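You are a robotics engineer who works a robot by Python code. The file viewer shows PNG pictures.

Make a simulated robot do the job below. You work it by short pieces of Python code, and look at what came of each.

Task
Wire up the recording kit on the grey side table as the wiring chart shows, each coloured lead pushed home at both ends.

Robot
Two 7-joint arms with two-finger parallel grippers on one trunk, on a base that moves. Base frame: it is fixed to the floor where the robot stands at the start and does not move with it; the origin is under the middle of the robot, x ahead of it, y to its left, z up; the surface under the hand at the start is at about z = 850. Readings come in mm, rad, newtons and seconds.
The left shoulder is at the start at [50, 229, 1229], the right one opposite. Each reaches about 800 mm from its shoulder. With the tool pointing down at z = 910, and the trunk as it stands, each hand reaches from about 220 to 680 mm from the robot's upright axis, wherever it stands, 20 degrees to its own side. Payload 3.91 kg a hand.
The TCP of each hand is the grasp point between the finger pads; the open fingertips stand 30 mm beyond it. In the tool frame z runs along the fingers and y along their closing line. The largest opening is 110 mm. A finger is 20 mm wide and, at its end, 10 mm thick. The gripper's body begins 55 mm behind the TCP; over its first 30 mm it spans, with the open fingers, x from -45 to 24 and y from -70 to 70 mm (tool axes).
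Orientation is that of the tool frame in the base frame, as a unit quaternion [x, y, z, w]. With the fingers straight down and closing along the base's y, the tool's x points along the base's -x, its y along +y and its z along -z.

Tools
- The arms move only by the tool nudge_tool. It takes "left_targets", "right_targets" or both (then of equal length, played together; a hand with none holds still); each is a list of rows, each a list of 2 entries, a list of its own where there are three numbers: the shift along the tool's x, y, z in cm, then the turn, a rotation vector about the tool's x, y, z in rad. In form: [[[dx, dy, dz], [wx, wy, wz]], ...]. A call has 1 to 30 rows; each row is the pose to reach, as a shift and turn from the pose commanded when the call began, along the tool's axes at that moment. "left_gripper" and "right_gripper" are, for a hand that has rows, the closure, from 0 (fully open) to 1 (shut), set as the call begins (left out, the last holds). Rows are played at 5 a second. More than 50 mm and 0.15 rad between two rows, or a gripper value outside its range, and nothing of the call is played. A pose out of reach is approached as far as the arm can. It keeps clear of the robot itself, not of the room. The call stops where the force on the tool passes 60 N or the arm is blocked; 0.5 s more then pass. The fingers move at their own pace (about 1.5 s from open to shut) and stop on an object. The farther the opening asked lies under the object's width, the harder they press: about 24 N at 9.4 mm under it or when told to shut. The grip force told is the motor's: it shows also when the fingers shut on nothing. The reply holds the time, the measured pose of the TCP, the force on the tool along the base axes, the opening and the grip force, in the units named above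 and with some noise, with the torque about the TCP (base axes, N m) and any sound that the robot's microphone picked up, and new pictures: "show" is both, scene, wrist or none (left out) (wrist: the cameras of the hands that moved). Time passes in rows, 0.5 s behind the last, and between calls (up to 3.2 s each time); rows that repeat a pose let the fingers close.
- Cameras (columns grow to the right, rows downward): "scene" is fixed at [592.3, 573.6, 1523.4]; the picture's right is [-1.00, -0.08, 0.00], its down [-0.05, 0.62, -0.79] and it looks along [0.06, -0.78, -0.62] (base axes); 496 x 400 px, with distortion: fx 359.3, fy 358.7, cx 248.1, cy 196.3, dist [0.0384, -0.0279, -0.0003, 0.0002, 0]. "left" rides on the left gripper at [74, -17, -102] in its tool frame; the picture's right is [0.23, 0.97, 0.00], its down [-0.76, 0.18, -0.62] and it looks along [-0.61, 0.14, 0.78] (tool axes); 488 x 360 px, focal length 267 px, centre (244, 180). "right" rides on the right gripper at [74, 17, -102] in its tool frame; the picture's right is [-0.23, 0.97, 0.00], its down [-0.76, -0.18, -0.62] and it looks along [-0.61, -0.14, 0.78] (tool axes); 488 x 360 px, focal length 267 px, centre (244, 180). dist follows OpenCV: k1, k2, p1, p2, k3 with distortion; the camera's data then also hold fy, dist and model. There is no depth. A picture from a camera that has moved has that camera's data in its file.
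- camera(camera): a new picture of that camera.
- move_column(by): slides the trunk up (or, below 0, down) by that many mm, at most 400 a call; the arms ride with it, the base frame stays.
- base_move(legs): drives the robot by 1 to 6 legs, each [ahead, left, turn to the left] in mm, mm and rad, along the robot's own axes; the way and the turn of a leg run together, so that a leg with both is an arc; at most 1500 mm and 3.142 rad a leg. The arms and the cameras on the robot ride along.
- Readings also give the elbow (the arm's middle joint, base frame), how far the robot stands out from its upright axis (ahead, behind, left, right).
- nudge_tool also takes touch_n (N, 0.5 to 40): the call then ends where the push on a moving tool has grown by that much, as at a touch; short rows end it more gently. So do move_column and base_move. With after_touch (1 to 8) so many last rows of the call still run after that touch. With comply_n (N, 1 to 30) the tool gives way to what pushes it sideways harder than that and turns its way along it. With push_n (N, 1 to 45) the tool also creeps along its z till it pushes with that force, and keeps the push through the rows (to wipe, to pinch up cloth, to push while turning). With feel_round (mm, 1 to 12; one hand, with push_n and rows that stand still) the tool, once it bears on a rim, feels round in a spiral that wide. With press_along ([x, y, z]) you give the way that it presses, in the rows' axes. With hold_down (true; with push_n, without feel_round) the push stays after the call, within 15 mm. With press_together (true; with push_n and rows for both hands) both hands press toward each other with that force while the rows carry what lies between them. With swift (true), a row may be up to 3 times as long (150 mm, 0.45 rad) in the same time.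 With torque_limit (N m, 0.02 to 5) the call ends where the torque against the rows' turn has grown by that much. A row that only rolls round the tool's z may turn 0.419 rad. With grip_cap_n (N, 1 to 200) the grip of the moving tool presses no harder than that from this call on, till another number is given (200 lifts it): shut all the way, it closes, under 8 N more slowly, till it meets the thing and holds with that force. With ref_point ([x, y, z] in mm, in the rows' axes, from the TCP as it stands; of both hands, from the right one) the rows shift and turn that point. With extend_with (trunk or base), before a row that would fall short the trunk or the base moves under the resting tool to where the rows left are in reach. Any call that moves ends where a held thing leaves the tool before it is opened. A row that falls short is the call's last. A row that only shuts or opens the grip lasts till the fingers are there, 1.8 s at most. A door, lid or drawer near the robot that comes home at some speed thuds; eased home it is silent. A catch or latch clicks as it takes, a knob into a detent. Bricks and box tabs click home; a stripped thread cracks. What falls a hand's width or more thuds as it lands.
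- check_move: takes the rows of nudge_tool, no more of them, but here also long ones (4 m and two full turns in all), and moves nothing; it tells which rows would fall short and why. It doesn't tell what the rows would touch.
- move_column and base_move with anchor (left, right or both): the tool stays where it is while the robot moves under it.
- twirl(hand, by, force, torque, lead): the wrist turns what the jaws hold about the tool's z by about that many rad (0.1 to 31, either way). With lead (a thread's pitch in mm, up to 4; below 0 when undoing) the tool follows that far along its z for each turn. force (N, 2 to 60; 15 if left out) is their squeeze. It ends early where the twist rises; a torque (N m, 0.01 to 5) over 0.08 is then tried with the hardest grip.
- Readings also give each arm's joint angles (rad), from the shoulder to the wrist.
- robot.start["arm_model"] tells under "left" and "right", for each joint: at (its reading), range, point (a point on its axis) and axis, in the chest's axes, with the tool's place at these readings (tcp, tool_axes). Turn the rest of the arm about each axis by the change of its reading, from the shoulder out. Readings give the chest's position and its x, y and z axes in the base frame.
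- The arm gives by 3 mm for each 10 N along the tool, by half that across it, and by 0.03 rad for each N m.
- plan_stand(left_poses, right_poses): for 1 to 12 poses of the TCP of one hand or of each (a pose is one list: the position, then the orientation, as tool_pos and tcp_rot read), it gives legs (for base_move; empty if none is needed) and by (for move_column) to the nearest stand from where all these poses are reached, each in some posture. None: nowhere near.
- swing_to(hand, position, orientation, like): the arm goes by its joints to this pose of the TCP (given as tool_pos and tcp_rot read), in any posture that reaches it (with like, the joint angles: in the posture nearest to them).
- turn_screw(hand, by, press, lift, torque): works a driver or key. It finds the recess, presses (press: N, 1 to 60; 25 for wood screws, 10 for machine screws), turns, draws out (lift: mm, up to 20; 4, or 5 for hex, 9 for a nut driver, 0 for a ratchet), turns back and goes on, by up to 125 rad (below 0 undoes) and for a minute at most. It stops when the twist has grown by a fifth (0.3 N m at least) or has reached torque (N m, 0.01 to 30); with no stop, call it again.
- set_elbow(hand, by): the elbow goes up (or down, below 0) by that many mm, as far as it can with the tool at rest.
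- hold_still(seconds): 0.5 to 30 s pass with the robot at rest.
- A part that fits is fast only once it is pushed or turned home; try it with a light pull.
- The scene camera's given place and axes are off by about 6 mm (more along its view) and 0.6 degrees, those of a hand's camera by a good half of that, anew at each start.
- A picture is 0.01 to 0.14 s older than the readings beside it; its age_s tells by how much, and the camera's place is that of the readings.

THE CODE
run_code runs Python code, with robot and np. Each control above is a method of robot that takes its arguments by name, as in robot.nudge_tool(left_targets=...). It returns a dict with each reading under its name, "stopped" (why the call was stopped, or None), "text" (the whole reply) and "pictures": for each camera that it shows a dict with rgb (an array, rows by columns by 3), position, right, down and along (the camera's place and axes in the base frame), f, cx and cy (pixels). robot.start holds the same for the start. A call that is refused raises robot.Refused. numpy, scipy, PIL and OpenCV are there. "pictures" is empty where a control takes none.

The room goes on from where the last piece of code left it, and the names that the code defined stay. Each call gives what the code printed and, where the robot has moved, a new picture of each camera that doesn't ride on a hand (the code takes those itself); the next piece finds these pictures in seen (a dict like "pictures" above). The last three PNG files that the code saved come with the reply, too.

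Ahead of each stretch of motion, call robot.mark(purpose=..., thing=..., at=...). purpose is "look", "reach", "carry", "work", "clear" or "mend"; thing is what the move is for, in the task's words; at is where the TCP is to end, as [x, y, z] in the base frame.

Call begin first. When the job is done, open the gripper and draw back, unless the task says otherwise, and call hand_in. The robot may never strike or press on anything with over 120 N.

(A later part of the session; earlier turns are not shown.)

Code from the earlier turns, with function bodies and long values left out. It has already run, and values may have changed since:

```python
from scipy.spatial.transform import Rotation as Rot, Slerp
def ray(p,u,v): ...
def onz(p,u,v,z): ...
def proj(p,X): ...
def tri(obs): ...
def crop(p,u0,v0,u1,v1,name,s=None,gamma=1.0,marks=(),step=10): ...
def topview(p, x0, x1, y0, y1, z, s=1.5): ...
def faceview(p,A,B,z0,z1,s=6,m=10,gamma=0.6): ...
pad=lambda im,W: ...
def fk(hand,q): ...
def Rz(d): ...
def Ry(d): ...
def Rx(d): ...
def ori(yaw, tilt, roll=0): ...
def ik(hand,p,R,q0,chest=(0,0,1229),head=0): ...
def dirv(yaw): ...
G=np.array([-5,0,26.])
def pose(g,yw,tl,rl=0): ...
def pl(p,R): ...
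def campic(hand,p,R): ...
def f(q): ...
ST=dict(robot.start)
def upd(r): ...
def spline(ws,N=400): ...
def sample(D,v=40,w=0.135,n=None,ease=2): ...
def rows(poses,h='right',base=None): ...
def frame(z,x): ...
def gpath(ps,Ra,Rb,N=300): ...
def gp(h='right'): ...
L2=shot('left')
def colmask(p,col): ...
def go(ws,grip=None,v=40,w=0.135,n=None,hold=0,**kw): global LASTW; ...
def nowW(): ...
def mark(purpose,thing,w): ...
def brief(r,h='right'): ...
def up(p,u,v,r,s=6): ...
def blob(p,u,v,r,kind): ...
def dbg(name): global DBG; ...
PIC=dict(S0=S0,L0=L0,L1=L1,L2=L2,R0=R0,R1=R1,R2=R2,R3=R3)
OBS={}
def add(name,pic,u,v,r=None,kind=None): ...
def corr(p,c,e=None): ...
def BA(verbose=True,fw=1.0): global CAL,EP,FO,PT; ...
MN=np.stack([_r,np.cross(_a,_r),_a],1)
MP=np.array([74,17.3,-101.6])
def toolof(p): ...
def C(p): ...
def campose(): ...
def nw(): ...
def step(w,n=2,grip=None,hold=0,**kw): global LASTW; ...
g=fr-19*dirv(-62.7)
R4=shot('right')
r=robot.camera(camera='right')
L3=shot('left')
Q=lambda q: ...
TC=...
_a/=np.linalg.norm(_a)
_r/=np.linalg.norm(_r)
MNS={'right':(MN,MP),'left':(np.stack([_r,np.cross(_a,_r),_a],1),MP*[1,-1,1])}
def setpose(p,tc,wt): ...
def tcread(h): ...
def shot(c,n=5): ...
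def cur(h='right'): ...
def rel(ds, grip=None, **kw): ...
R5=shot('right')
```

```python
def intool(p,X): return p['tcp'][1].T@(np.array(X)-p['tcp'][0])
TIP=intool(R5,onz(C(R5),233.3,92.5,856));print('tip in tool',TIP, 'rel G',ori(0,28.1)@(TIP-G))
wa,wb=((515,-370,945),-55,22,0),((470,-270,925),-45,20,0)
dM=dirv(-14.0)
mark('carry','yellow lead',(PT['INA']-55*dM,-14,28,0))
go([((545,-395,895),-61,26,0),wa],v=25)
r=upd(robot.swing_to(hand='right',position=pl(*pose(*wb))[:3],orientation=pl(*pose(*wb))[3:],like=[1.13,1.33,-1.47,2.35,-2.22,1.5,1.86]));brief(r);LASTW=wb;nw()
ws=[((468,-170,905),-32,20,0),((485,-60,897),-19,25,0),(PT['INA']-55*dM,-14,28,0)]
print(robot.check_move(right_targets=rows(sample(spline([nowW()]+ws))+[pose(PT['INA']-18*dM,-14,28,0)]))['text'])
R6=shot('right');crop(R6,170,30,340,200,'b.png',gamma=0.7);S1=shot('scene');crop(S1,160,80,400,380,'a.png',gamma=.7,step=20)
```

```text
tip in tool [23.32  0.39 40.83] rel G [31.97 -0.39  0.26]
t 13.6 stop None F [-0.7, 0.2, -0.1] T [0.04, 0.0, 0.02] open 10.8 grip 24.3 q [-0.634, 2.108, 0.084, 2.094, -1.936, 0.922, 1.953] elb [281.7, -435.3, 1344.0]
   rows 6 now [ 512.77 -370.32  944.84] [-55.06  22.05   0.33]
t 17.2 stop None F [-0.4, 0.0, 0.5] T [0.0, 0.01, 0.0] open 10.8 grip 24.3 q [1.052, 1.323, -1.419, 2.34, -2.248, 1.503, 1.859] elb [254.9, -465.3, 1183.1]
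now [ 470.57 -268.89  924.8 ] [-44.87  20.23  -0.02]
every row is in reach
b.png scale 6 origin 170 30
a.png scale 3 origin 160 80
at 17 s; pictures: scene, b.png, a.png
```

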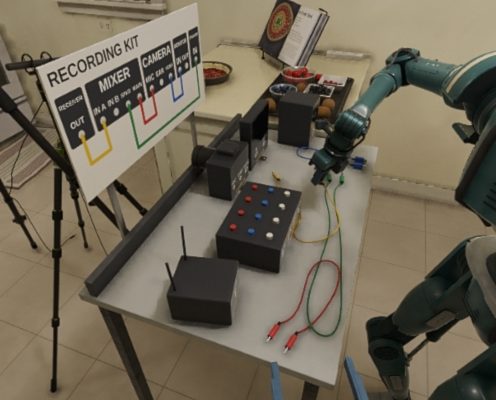

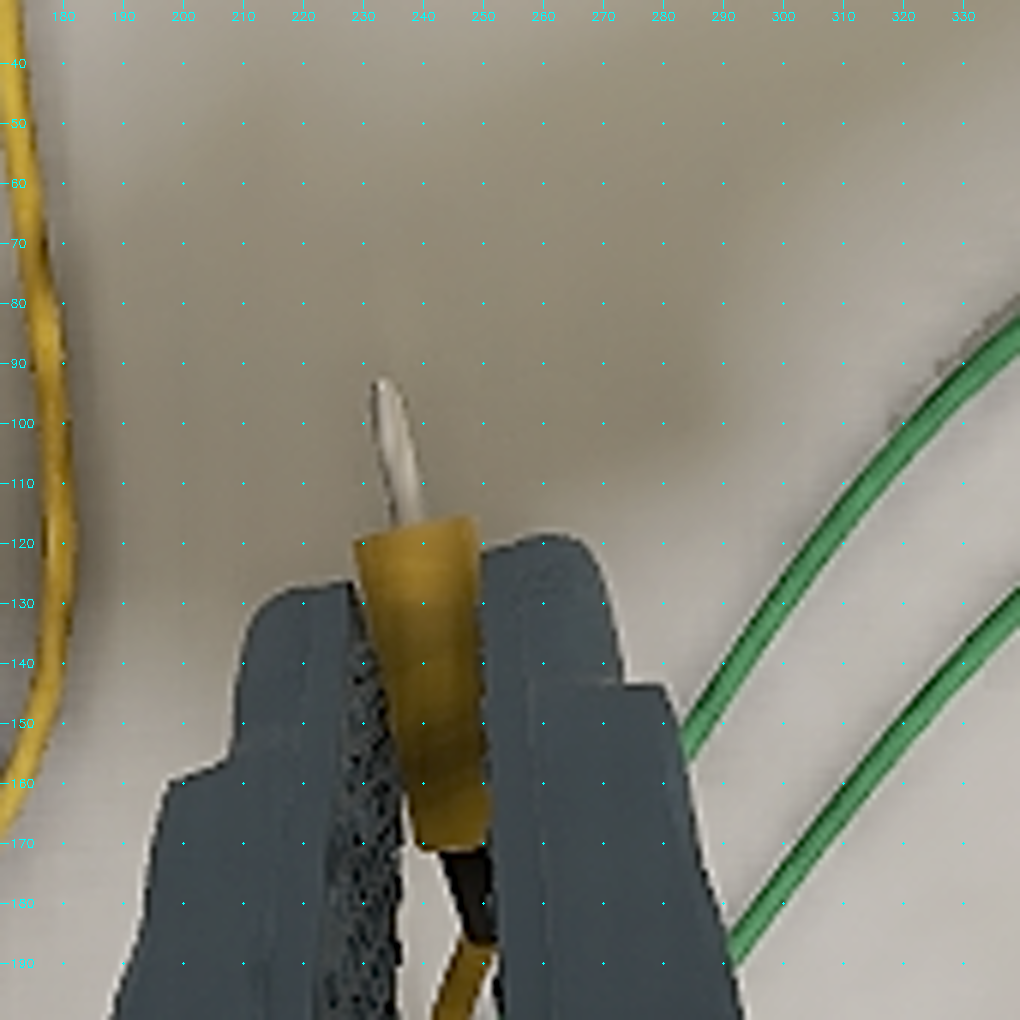

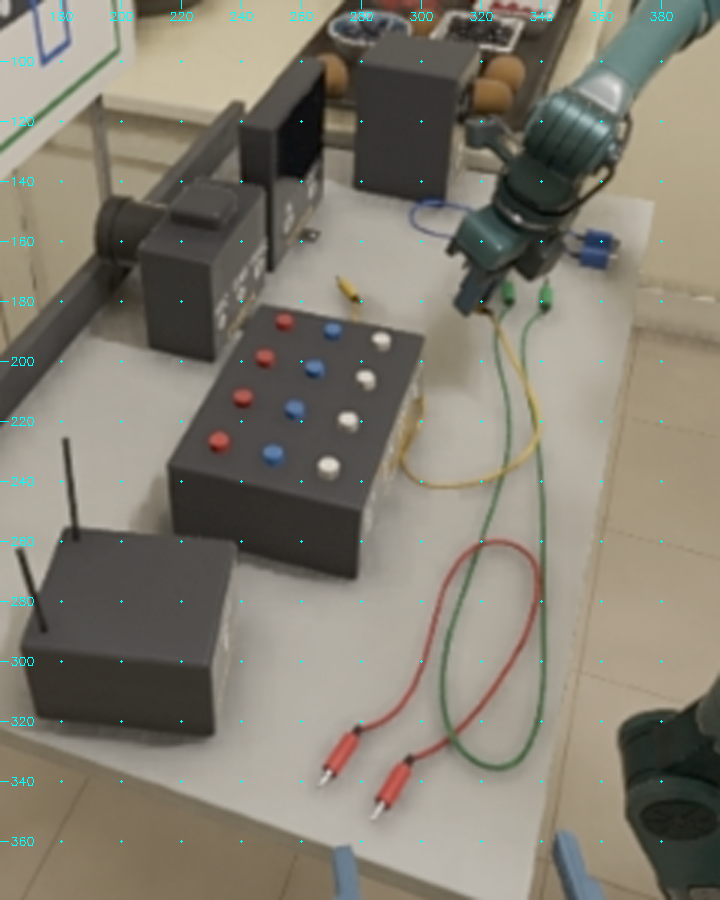

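```python
print(proj(C(S1),R6['position']),proj(C(S1),cur()[0]+cur()[1]@np.array([0,0,-190])))
o,d=ray(C(S1),321,122);p_,R_=cur();ot=R_.T@(o-p_);dt=R_.T@d;print('housing',ot+dt*(17-ot[1])/dt[1],ot+dt*(0-ot[1])/dt[1])
S1['tcp']=cur()
go(ws,v=32)
def views(sock=None,lbox=(150,0,340,130)):
    global RR,LL,SS
    RR=shot('right');LL=shot('left');SS=shot('scene');SS['tcp']=LL['rt']=RR['tcp']
    X=[RR['tcp'][0]+RR['tcp'][1]@TIP]+([PT[sock]] if sock else [])
    crop(RR,150,0,330,190,'a.png',gamma=0.7,marks=np.atleast_2d(proj(C(RR),np.array(X))))
    if lbox: crop(LL,*lbox,'b.png',gamma=0.7,marks=np.atleast_2d(proj(C(LL),np.array(X))))
    crop(SS,160,80,400,380,'c.png',gamma=.7,step=20)
views('INA');R7=RR;L7=LL;S7=SS
```

```text
[319.59 129.25] [350.15 124.87]
housing [  80.07   17.   -122.51] [  71.53    0.   -136.87]
t 19.9 stop None F [1.0, 0.0, 0.1] T [0.01, -0.01, -0.02] open 10.8 grip 24.3 q [1.134, 0.44, -1.66, 2.089, -2.512, 1.693, 1.902] elb [431.5, -284.0, 1105.0]
   rows 11 now [511.41  -3.95 890.59] [-13.93  27.92   0.46]
a.png scale 5 origin 150 0
b.png scale 7 origin 150 0
c.png scale 3 origin 160 80
at 20 s; pictures: scene, a.png, b.png, c.png
```

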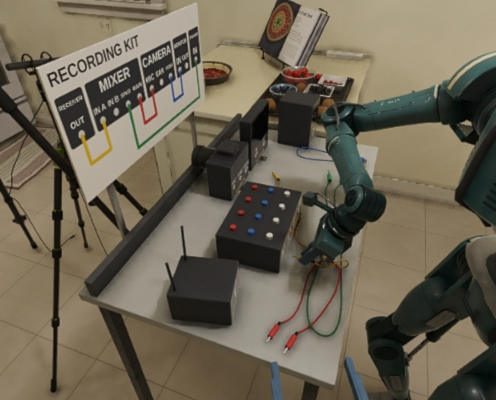

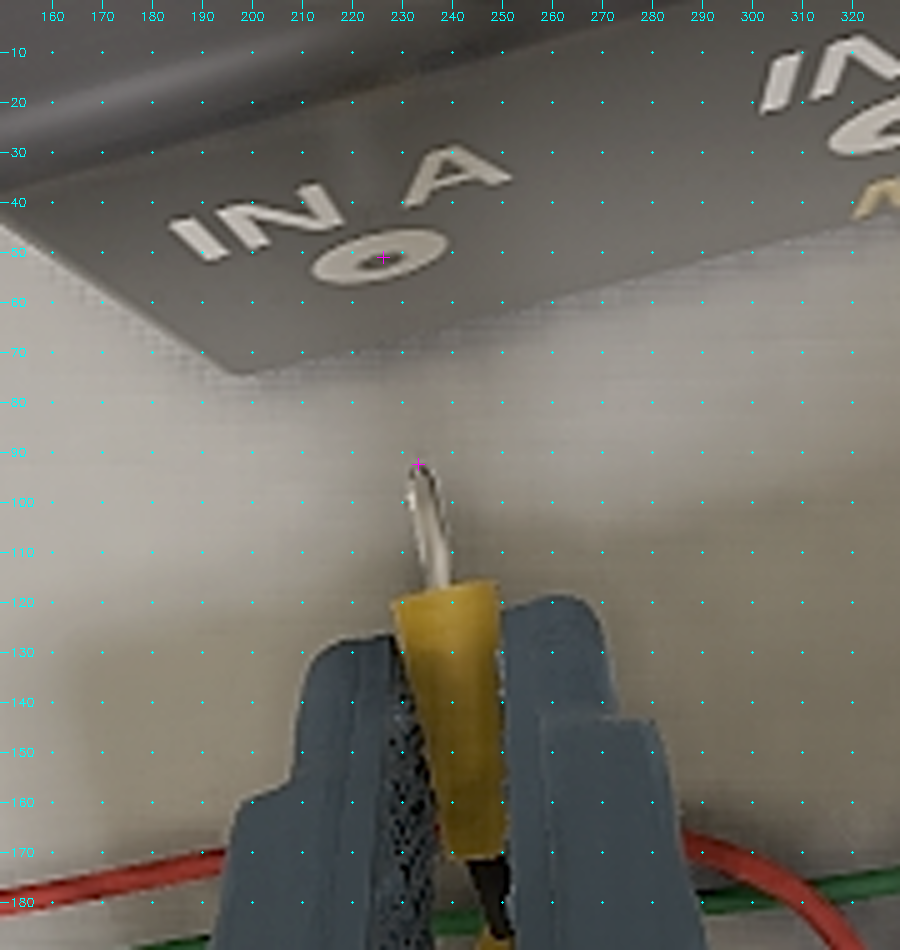

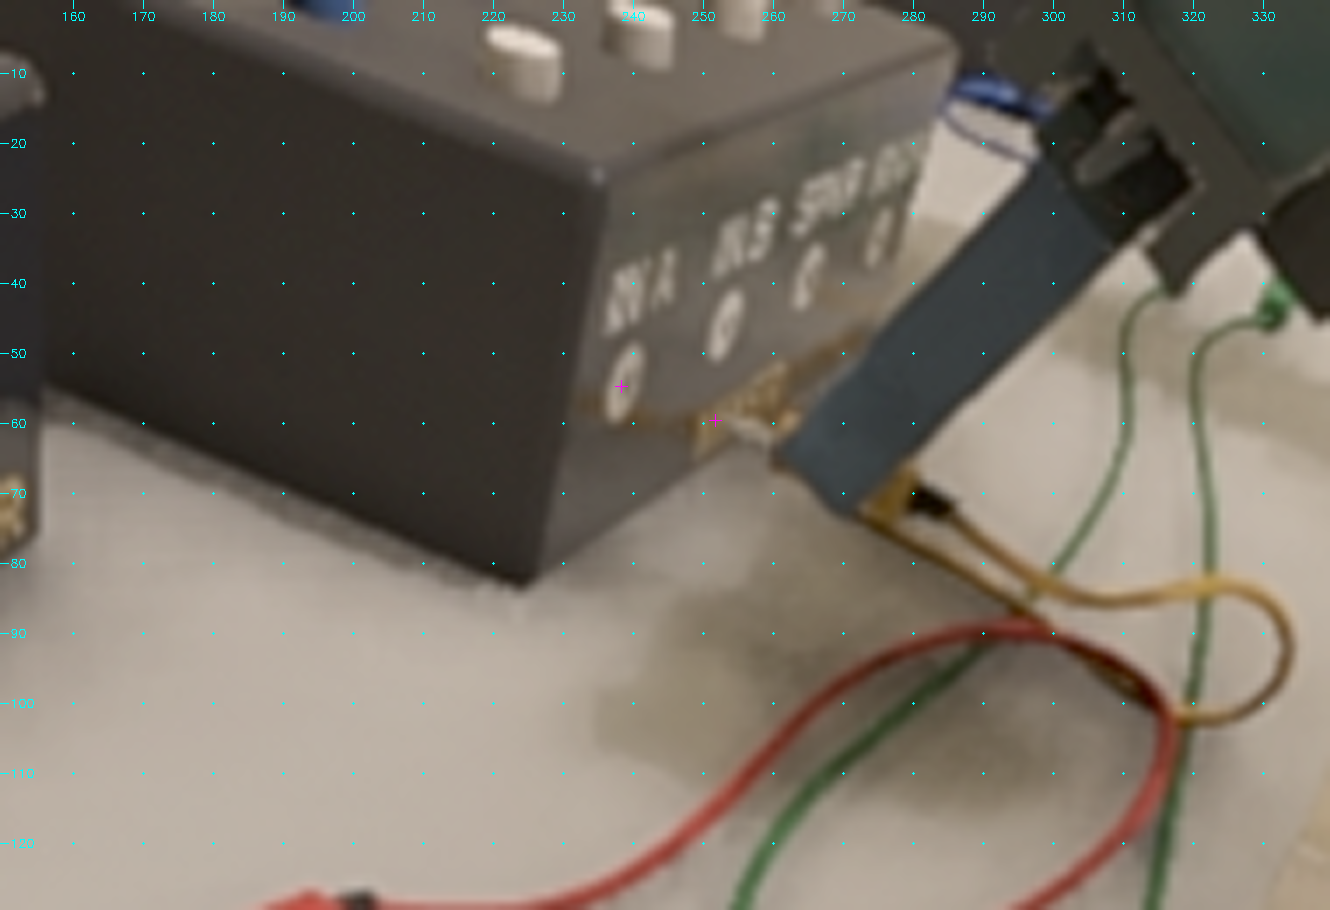

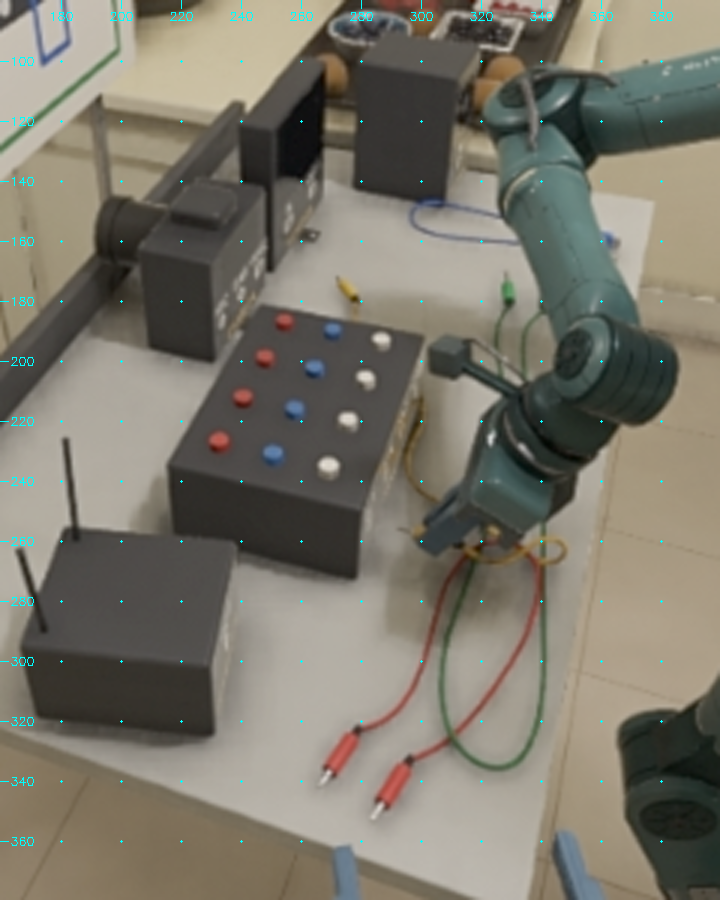

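```python
def sockerr(sock,yaw,r=17,p=None,z=None):
    p=RR if p is None else p;c=C(p);uv=blob(p,*proj(c,PT[sock]),r,'w');X=onz(c,*uv,PT[sock][2] if z is None else z)
    t=p['tcp'][0]+p['tcp'][1]@TIP;e=Rz(yaw).T@(X-t);print('socket px',uv,'at',X,'ahead,left,up',e);return X,e
def tipW(X,yaw,tilt,roll=0): return (np.array(X)-ori(yaw,tilt,roll)@(TIP-G),yaw,tilt,roll)
X,e=sockerr('INA',-14)
mark('work','yellow lead into MIXER IN A',tipW(X+14*dM,-14,28.1))
step(tipW(X-3*dM,-14,28.1),n=2)
views('INA');X,e=sockerr('INA',-14);R8=RR;L8=LL
```

```text
socket px [225.36  50.85] at [563.82 -17.62 889.61] ahead,left,up [22.27 -0.2  -1.13]
t 20.9 stop None F [0.2, 0.4, 0.6] T [0.0, 0.0, 0.01] open 10.8 grip 24.2 q [1.147, 0.452, -1.649, 2.039, -2.499, 1.655, 1.854] elb [429.1, -284.1, 1107.5]
now [529.79  -8.99 888.92] [-13.98  28.02  -0.03]
a.png scale 5 origin 150 0
b.png scale 7 origin 150 0
c.png scale 3 origin 160 80
socket px [230.51  87.19] at [563.82 -16.97 889.61] ahead,left,up [2.99 0.86 0.48]
at 21 s; pictures: scene, a.png, b.png, c.png
```

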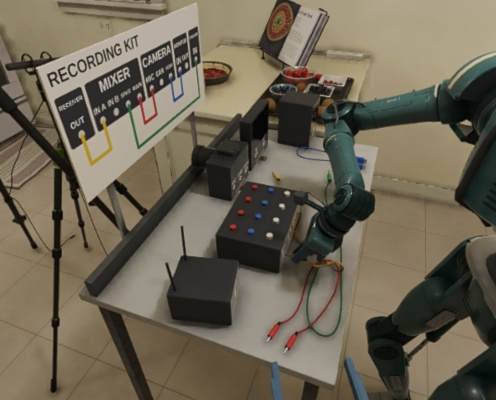

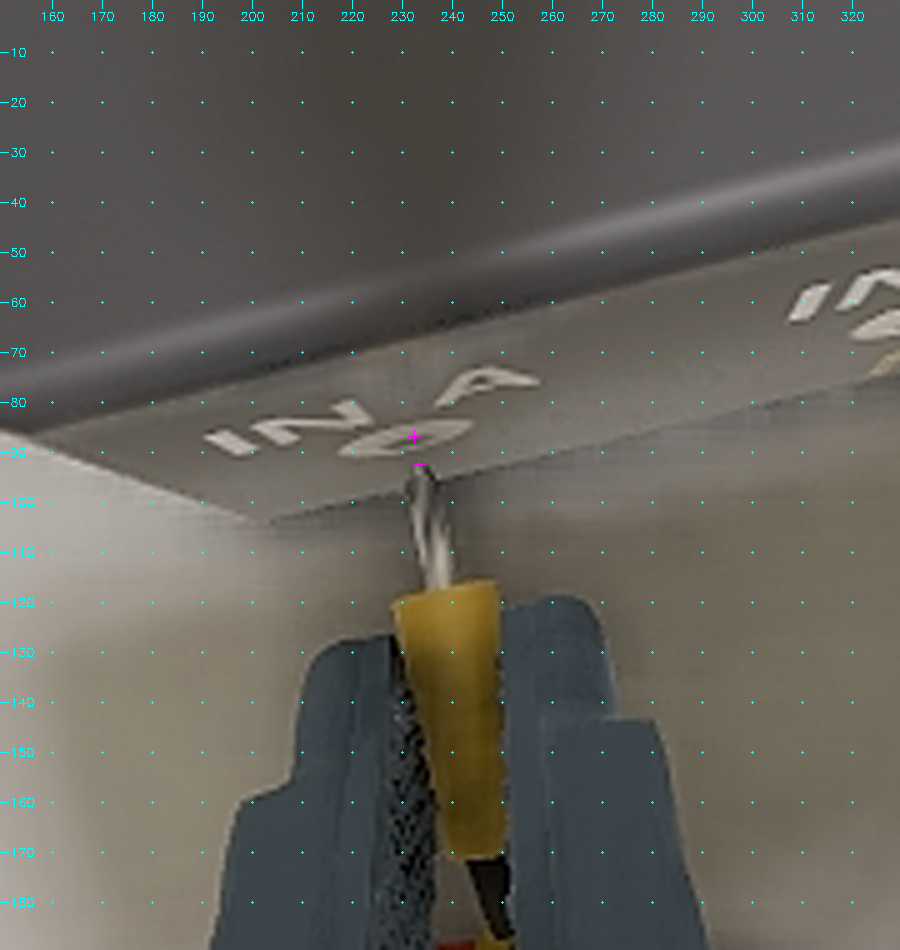

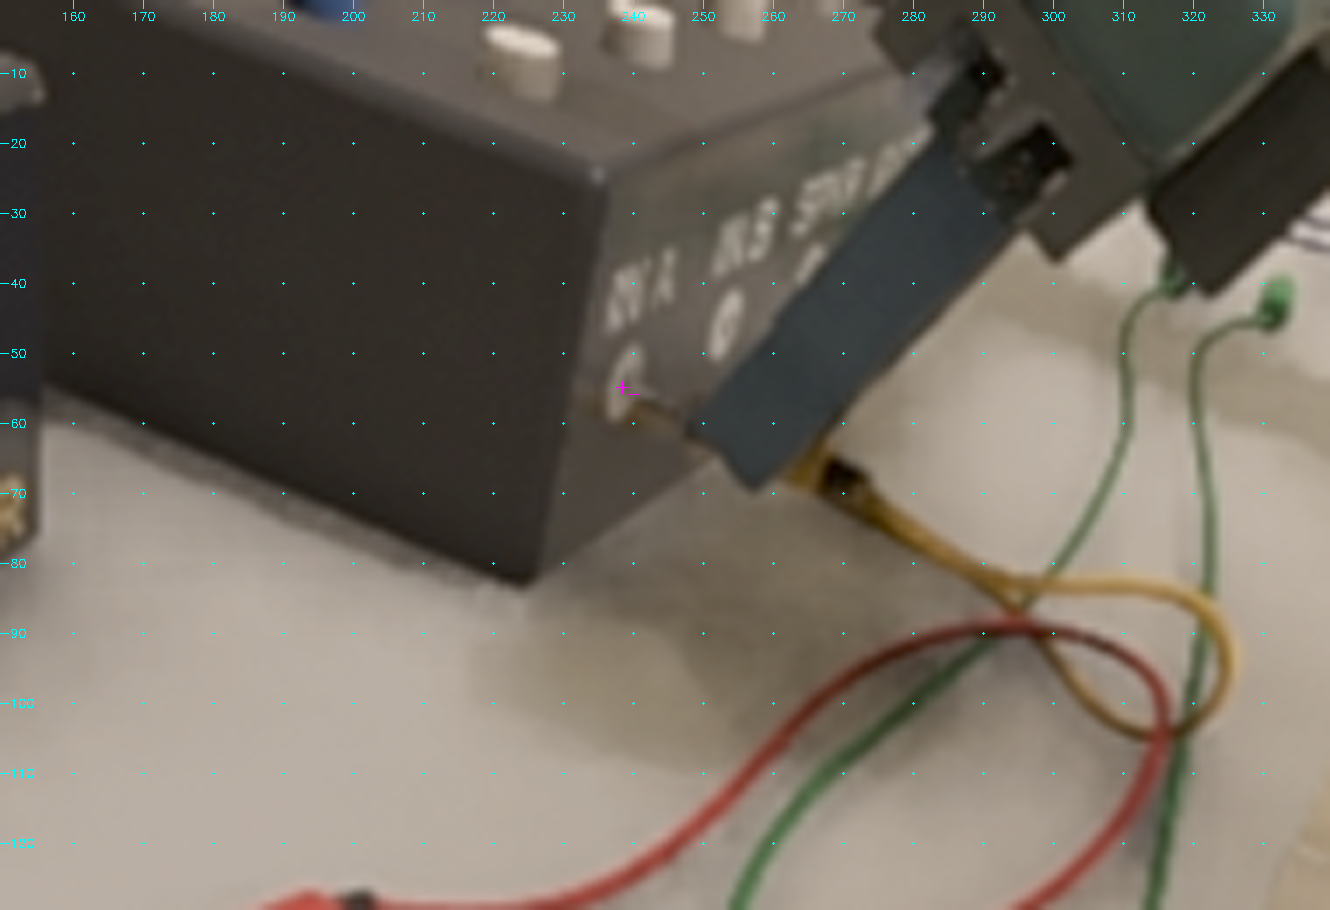

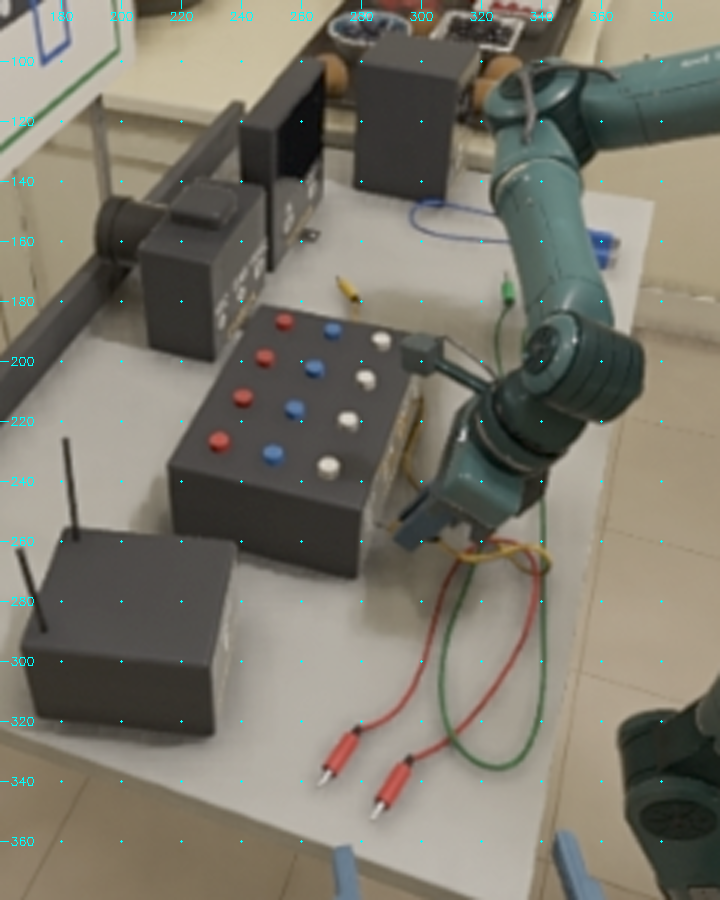

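```python
def push(yaw,dist,left=0,upw=0,st=1.5,touch=10,hold=0,**kw):
    n=int(np.ceil(abs(dist)/st));ds=[Rz(yaw)@np.array([dist*(i+1)/n,left,upw]) for i in range(n)]
    if touch: kw['touch_n']=touch
    a=np.array(ST['right_tool_pos']);r=rel(ds+[ds[-1]]*hold,**kw)
    print('   moved',Rz(yaw).T@(np.array(ST['right_tool_pos'])-a),'F(ahead,left,up)',Rz(yaw).T@np.array(r.get('right_mean force',r['right_force'])));return r
push(-14,19,0.8,0.4,hold=2)
views('INA')
```

```text
t 24.2 stop stopped in row 14 (right hand): the force on the tool changed by as much as was asked; the commanded pose now lies on the row's line, as far along as the tool got F [-1.6, -0.2, 1.2] T [0.0, 0.02, -0.01] open 10.8 grip 24.1 q [1.155, 0.457, -1.632, 2.002, -2.475, 1.634, 1.813] elb [432.2, -288.7, 1111.2]
  >> stopped in row 14 (right hand): the force on the tool changed by as much as was asked; the commanded pose now lies on the row's line, as far along as the tool got
now [541.82 -12.39 891.11] [-14.07  27.43  -0.4 ]
   moved [13.29 -1.63  2.3 ] F(ahead,left,up) [-1.5  -0.58  1.2 ]
a.png scale 5 origin 150 0
b.png scale 7 origin 150 0
c.png scale 3 origin 160 80
at 24 s; pictures: scene, a.png, b.png, c.png
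```

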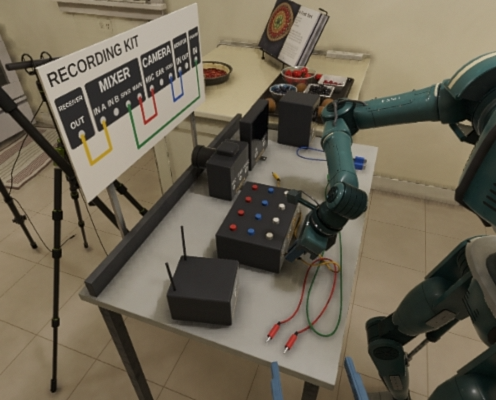

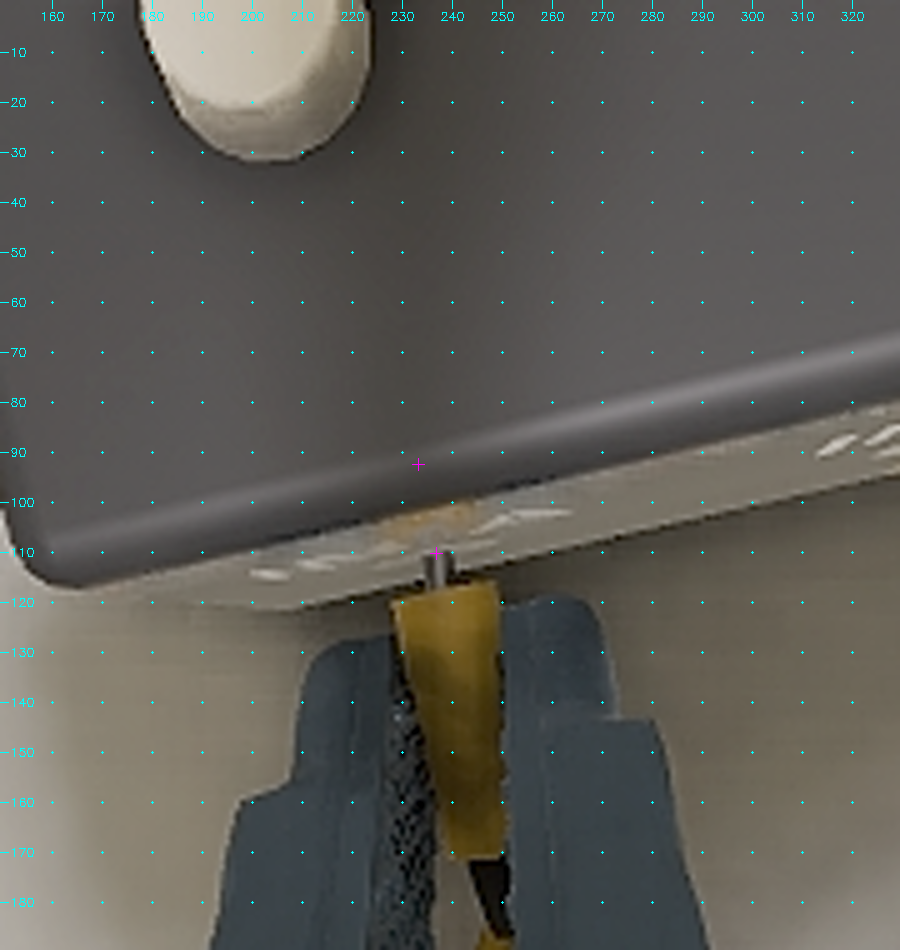

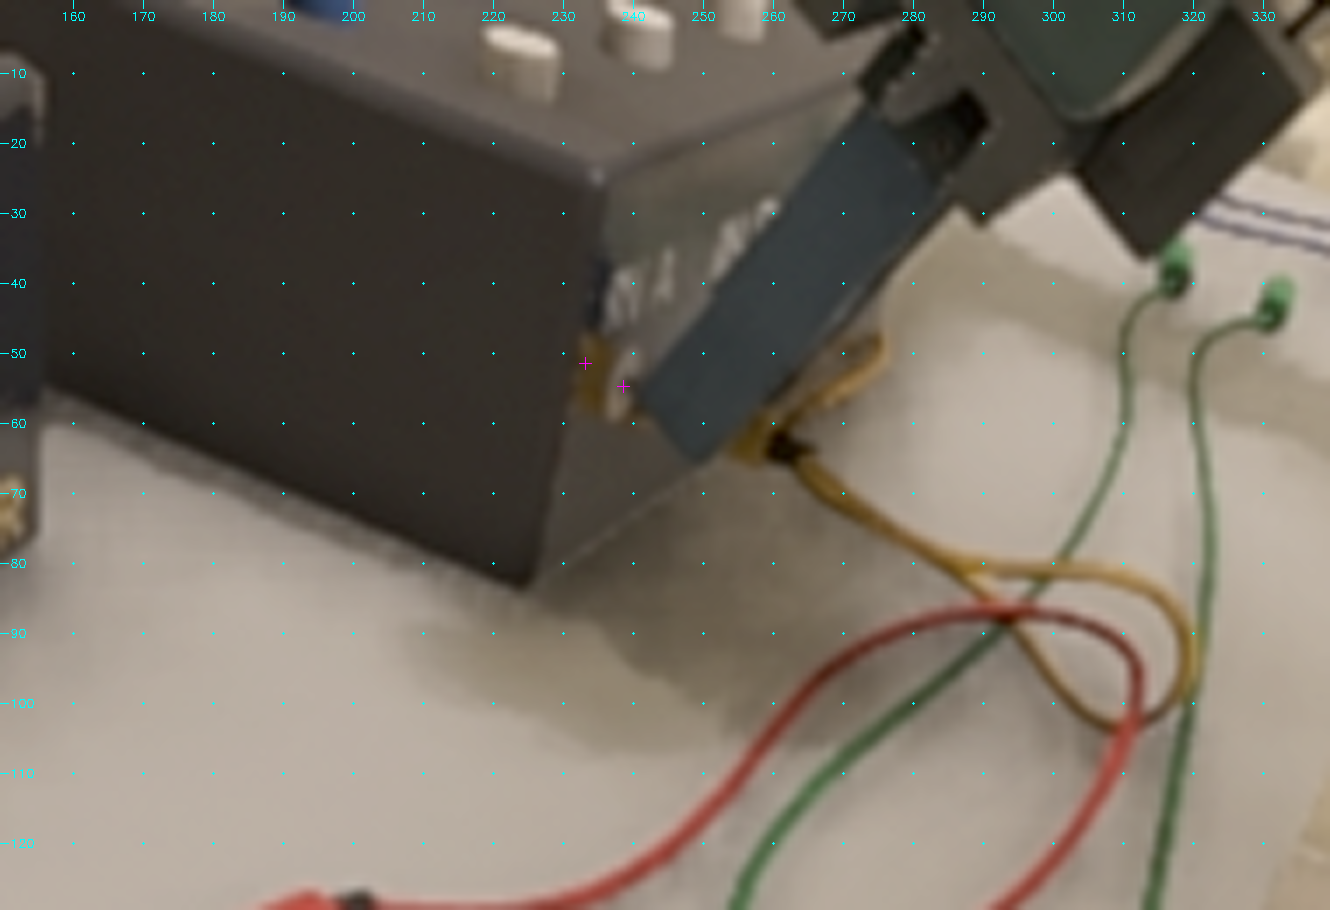

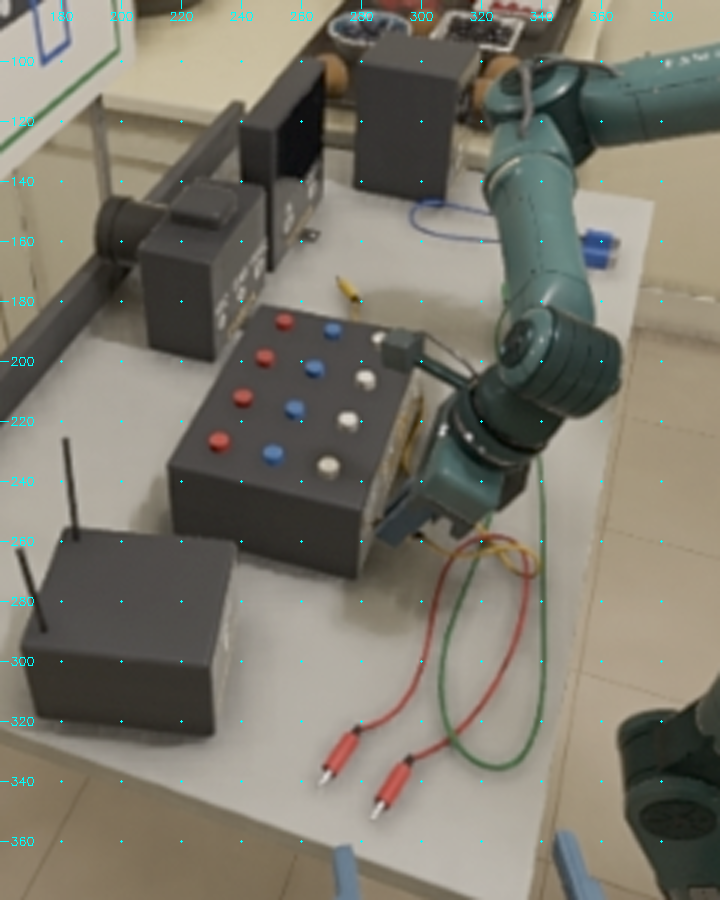

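```python
R9=RR;L9=LL
push(-14,10,0.5,-1.0,st=2,touch=22,hold=3)
views('INA',lbox=(215,20,305,90))
```

```text
t 26.1 stop None F [-9.0, 1.8, 2.8] T [0.03, 0.19, -0.03] open 10.7 grip 23.7 q [1.159, 0.457, -1.625, 1.977, -2.459, 1.616, 1.791] elb [434.5, -287.8, 1113.1]
  >> left_mean force: [0.07, 0.21, -0.04]
  >> right_mean force: [-10.68, 1.71, 2.67]
  >> heard: snap
now [546.74 -12.84 889.54] [-13.89  26.92  -0.43]
   moved [ 4.63  1.26 -1.5 ] F(ahead,left,up) [-10.78  -0.92   2.67]
a.png scale 5 origin 150 0
b.png scale 15 origin 215 20
c.png scale 3 origin 160 80
at 26 s; pictures: scene, a.png, b.png, c.png
```

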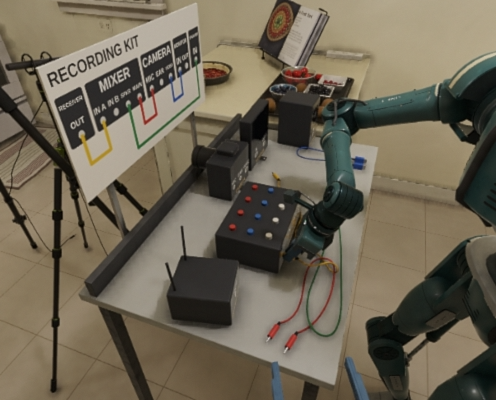

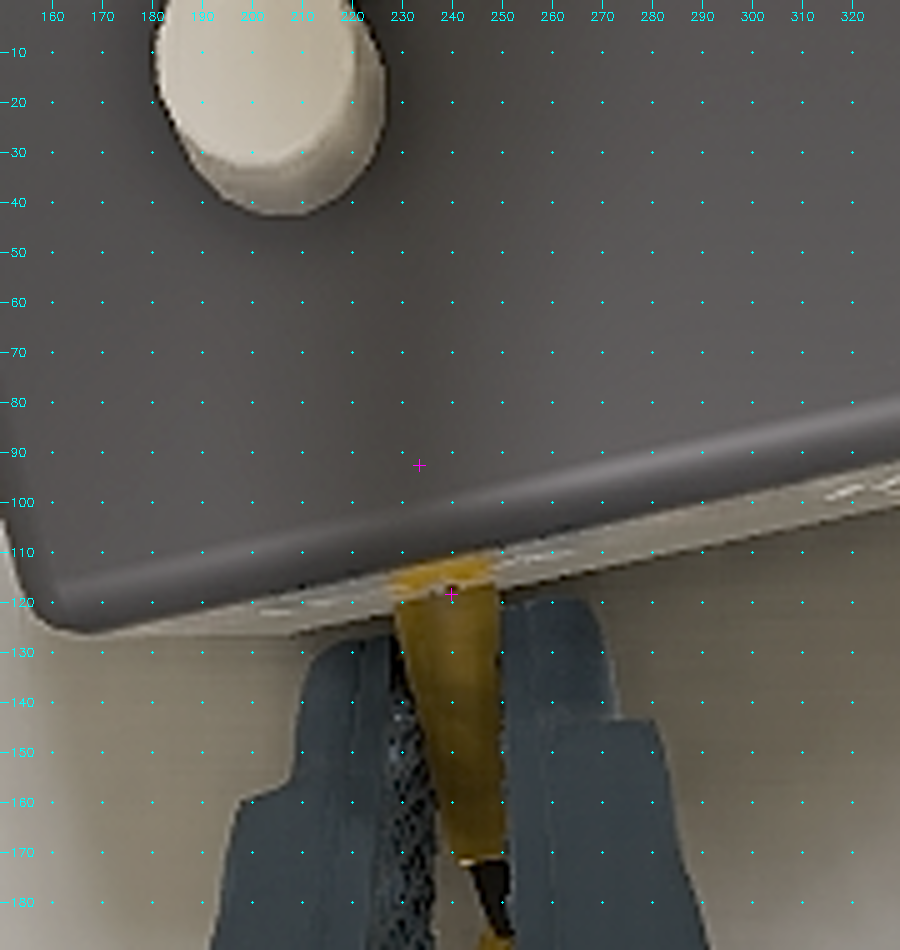

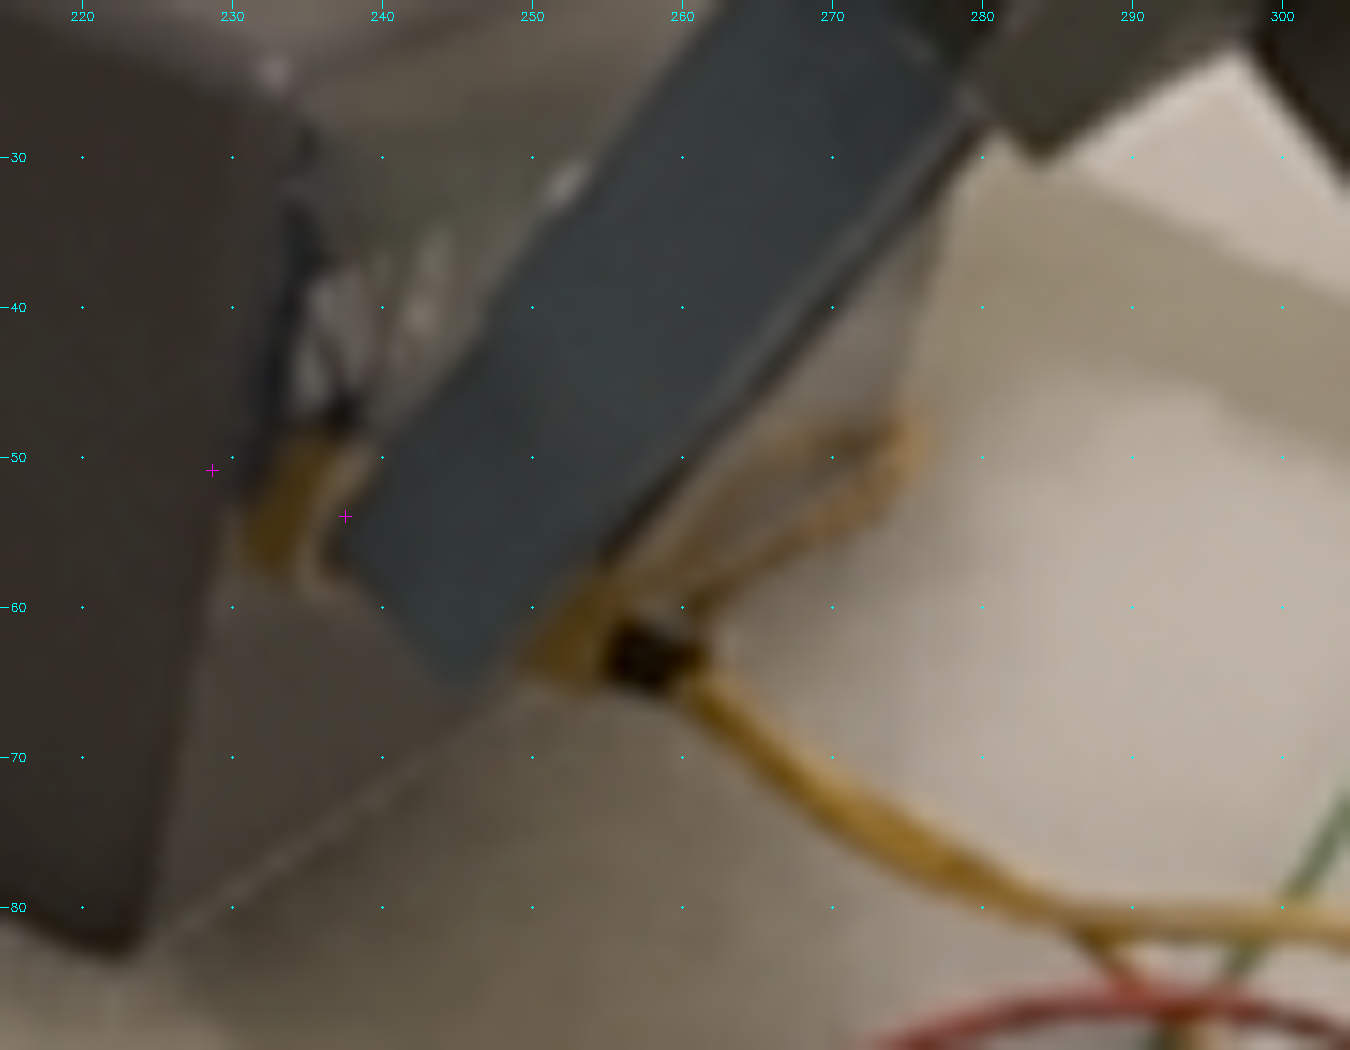

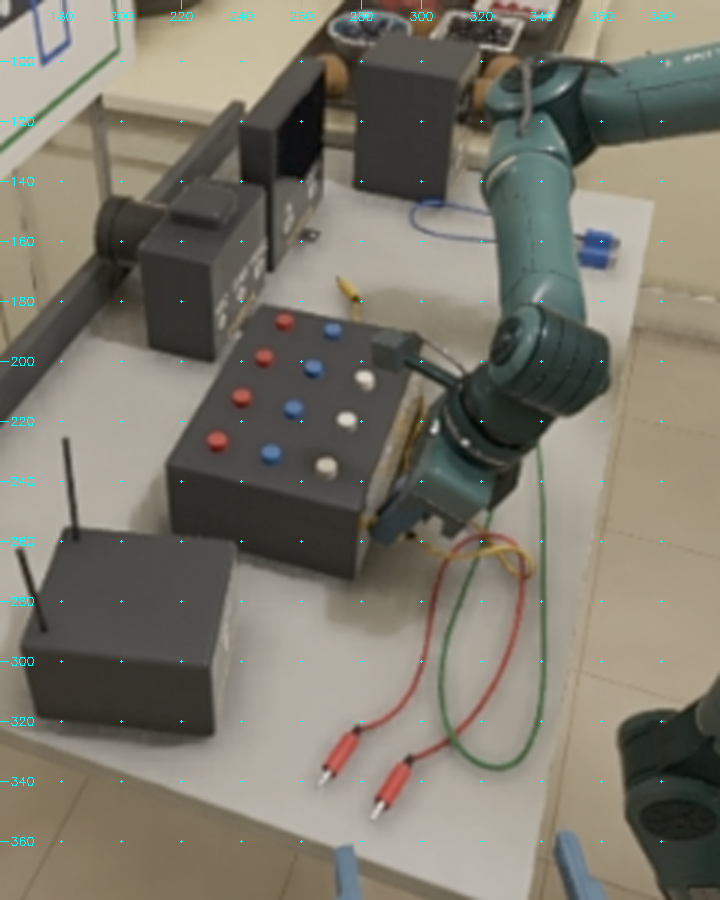

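```python
R10=RR
push(-14,-7,0,0.8,st=3.5,touch=None,hold=3)
RR=shot('right');crop(RR,200,85,280,150,'a.png',gamma=.7,s=10)
```

```text
t 27.1 stop None F [3.3, 1.2, -0.5] T [0.03, -0.05, 0.06] open 10.7 grip 24.6 q [1.155, 0.457, -1.628, 1.99, -2.48, 1.623, 1.803] elb [429.6, -288.6, 1110.7]
  >> left_mean force: [-0.07, -0.21, -0.17]
  >> right_mean force: [3.49, 0.59, -0.43]
now [546.72 -12.31 889.13] [-13.96  27.76  -0.14]
   moved [-0.39 -0.1  -0.1 ] F(ahead,left,up) [ 3.24  1.42 -0.43]
a.png scale 10 origin 200 85
at 27 s; pictures: scene, a.png
```

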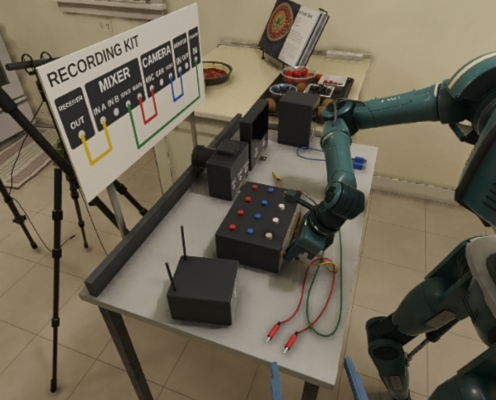

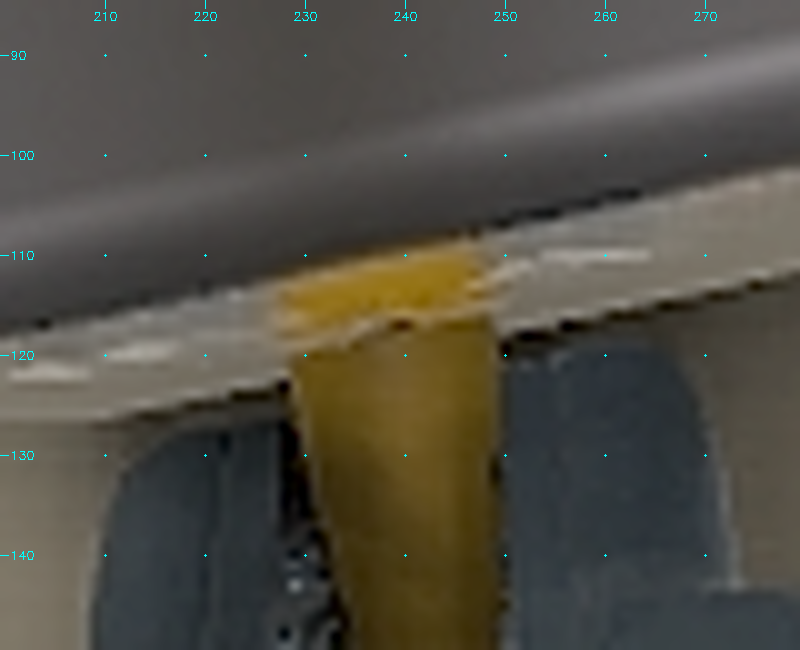

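```python
def leave(yaw,ws,grip=30,relax=1.5,wait=3,v=40,w=0.135,left=None):
    global LASTW
    b=cur();w0=nowW();w0=(w0[0]+relax*dirv(yaw),)+w0[1:]
    P_=[pose(*w0)]*wait+sample(spline([w0]+ws),v,w)
    a=dict(right_targets=rows(P_,base=b))
    if left is not None: a['left_targets']=rows(left(len(P_)),'left')
    t=robot.check_move(**a)['text']
    if t!='every row is in reach': print(t);return
    r=upd(robot.nudge_tool(right_gripper=float(1-grip/110),**a));LASTW=ws[-1];brief(r);print(len(P_),end=' ');nw();return r
g0=nowW()[0]
wy=((586.5,-381,895),-63,28,0)
mark('reach','yellow lead, second plug',wy)
leave(-14,[(g0-15*dM+[0,0,45],-14,25,0),((520,-170,980),-32,20,0),((562,-345,950),-58,25,0),wy])
views(lbox=(180,0,360,180));R11=RR
```

```text
t 31.0 stop None F [-0.1, 0.9, 0.3] T [-0.01, 0.03, 0.0] open 30.2 grip 0.0 q [1.08, 1.173, -1.408, 1.775, -2.306, 1.428, 1.812] elb [298.4, -448.2, 1167.5]
17 now [ 583.65 -382.11  896.22] [-63.04  28.07  -0.32]
a.png scale 5 origin 150 0
b.png scale 6 origin 180 0
c.png scale 3 origin 160 80
at 31 s; pictures: scene, a.png, b.png, c.png
```

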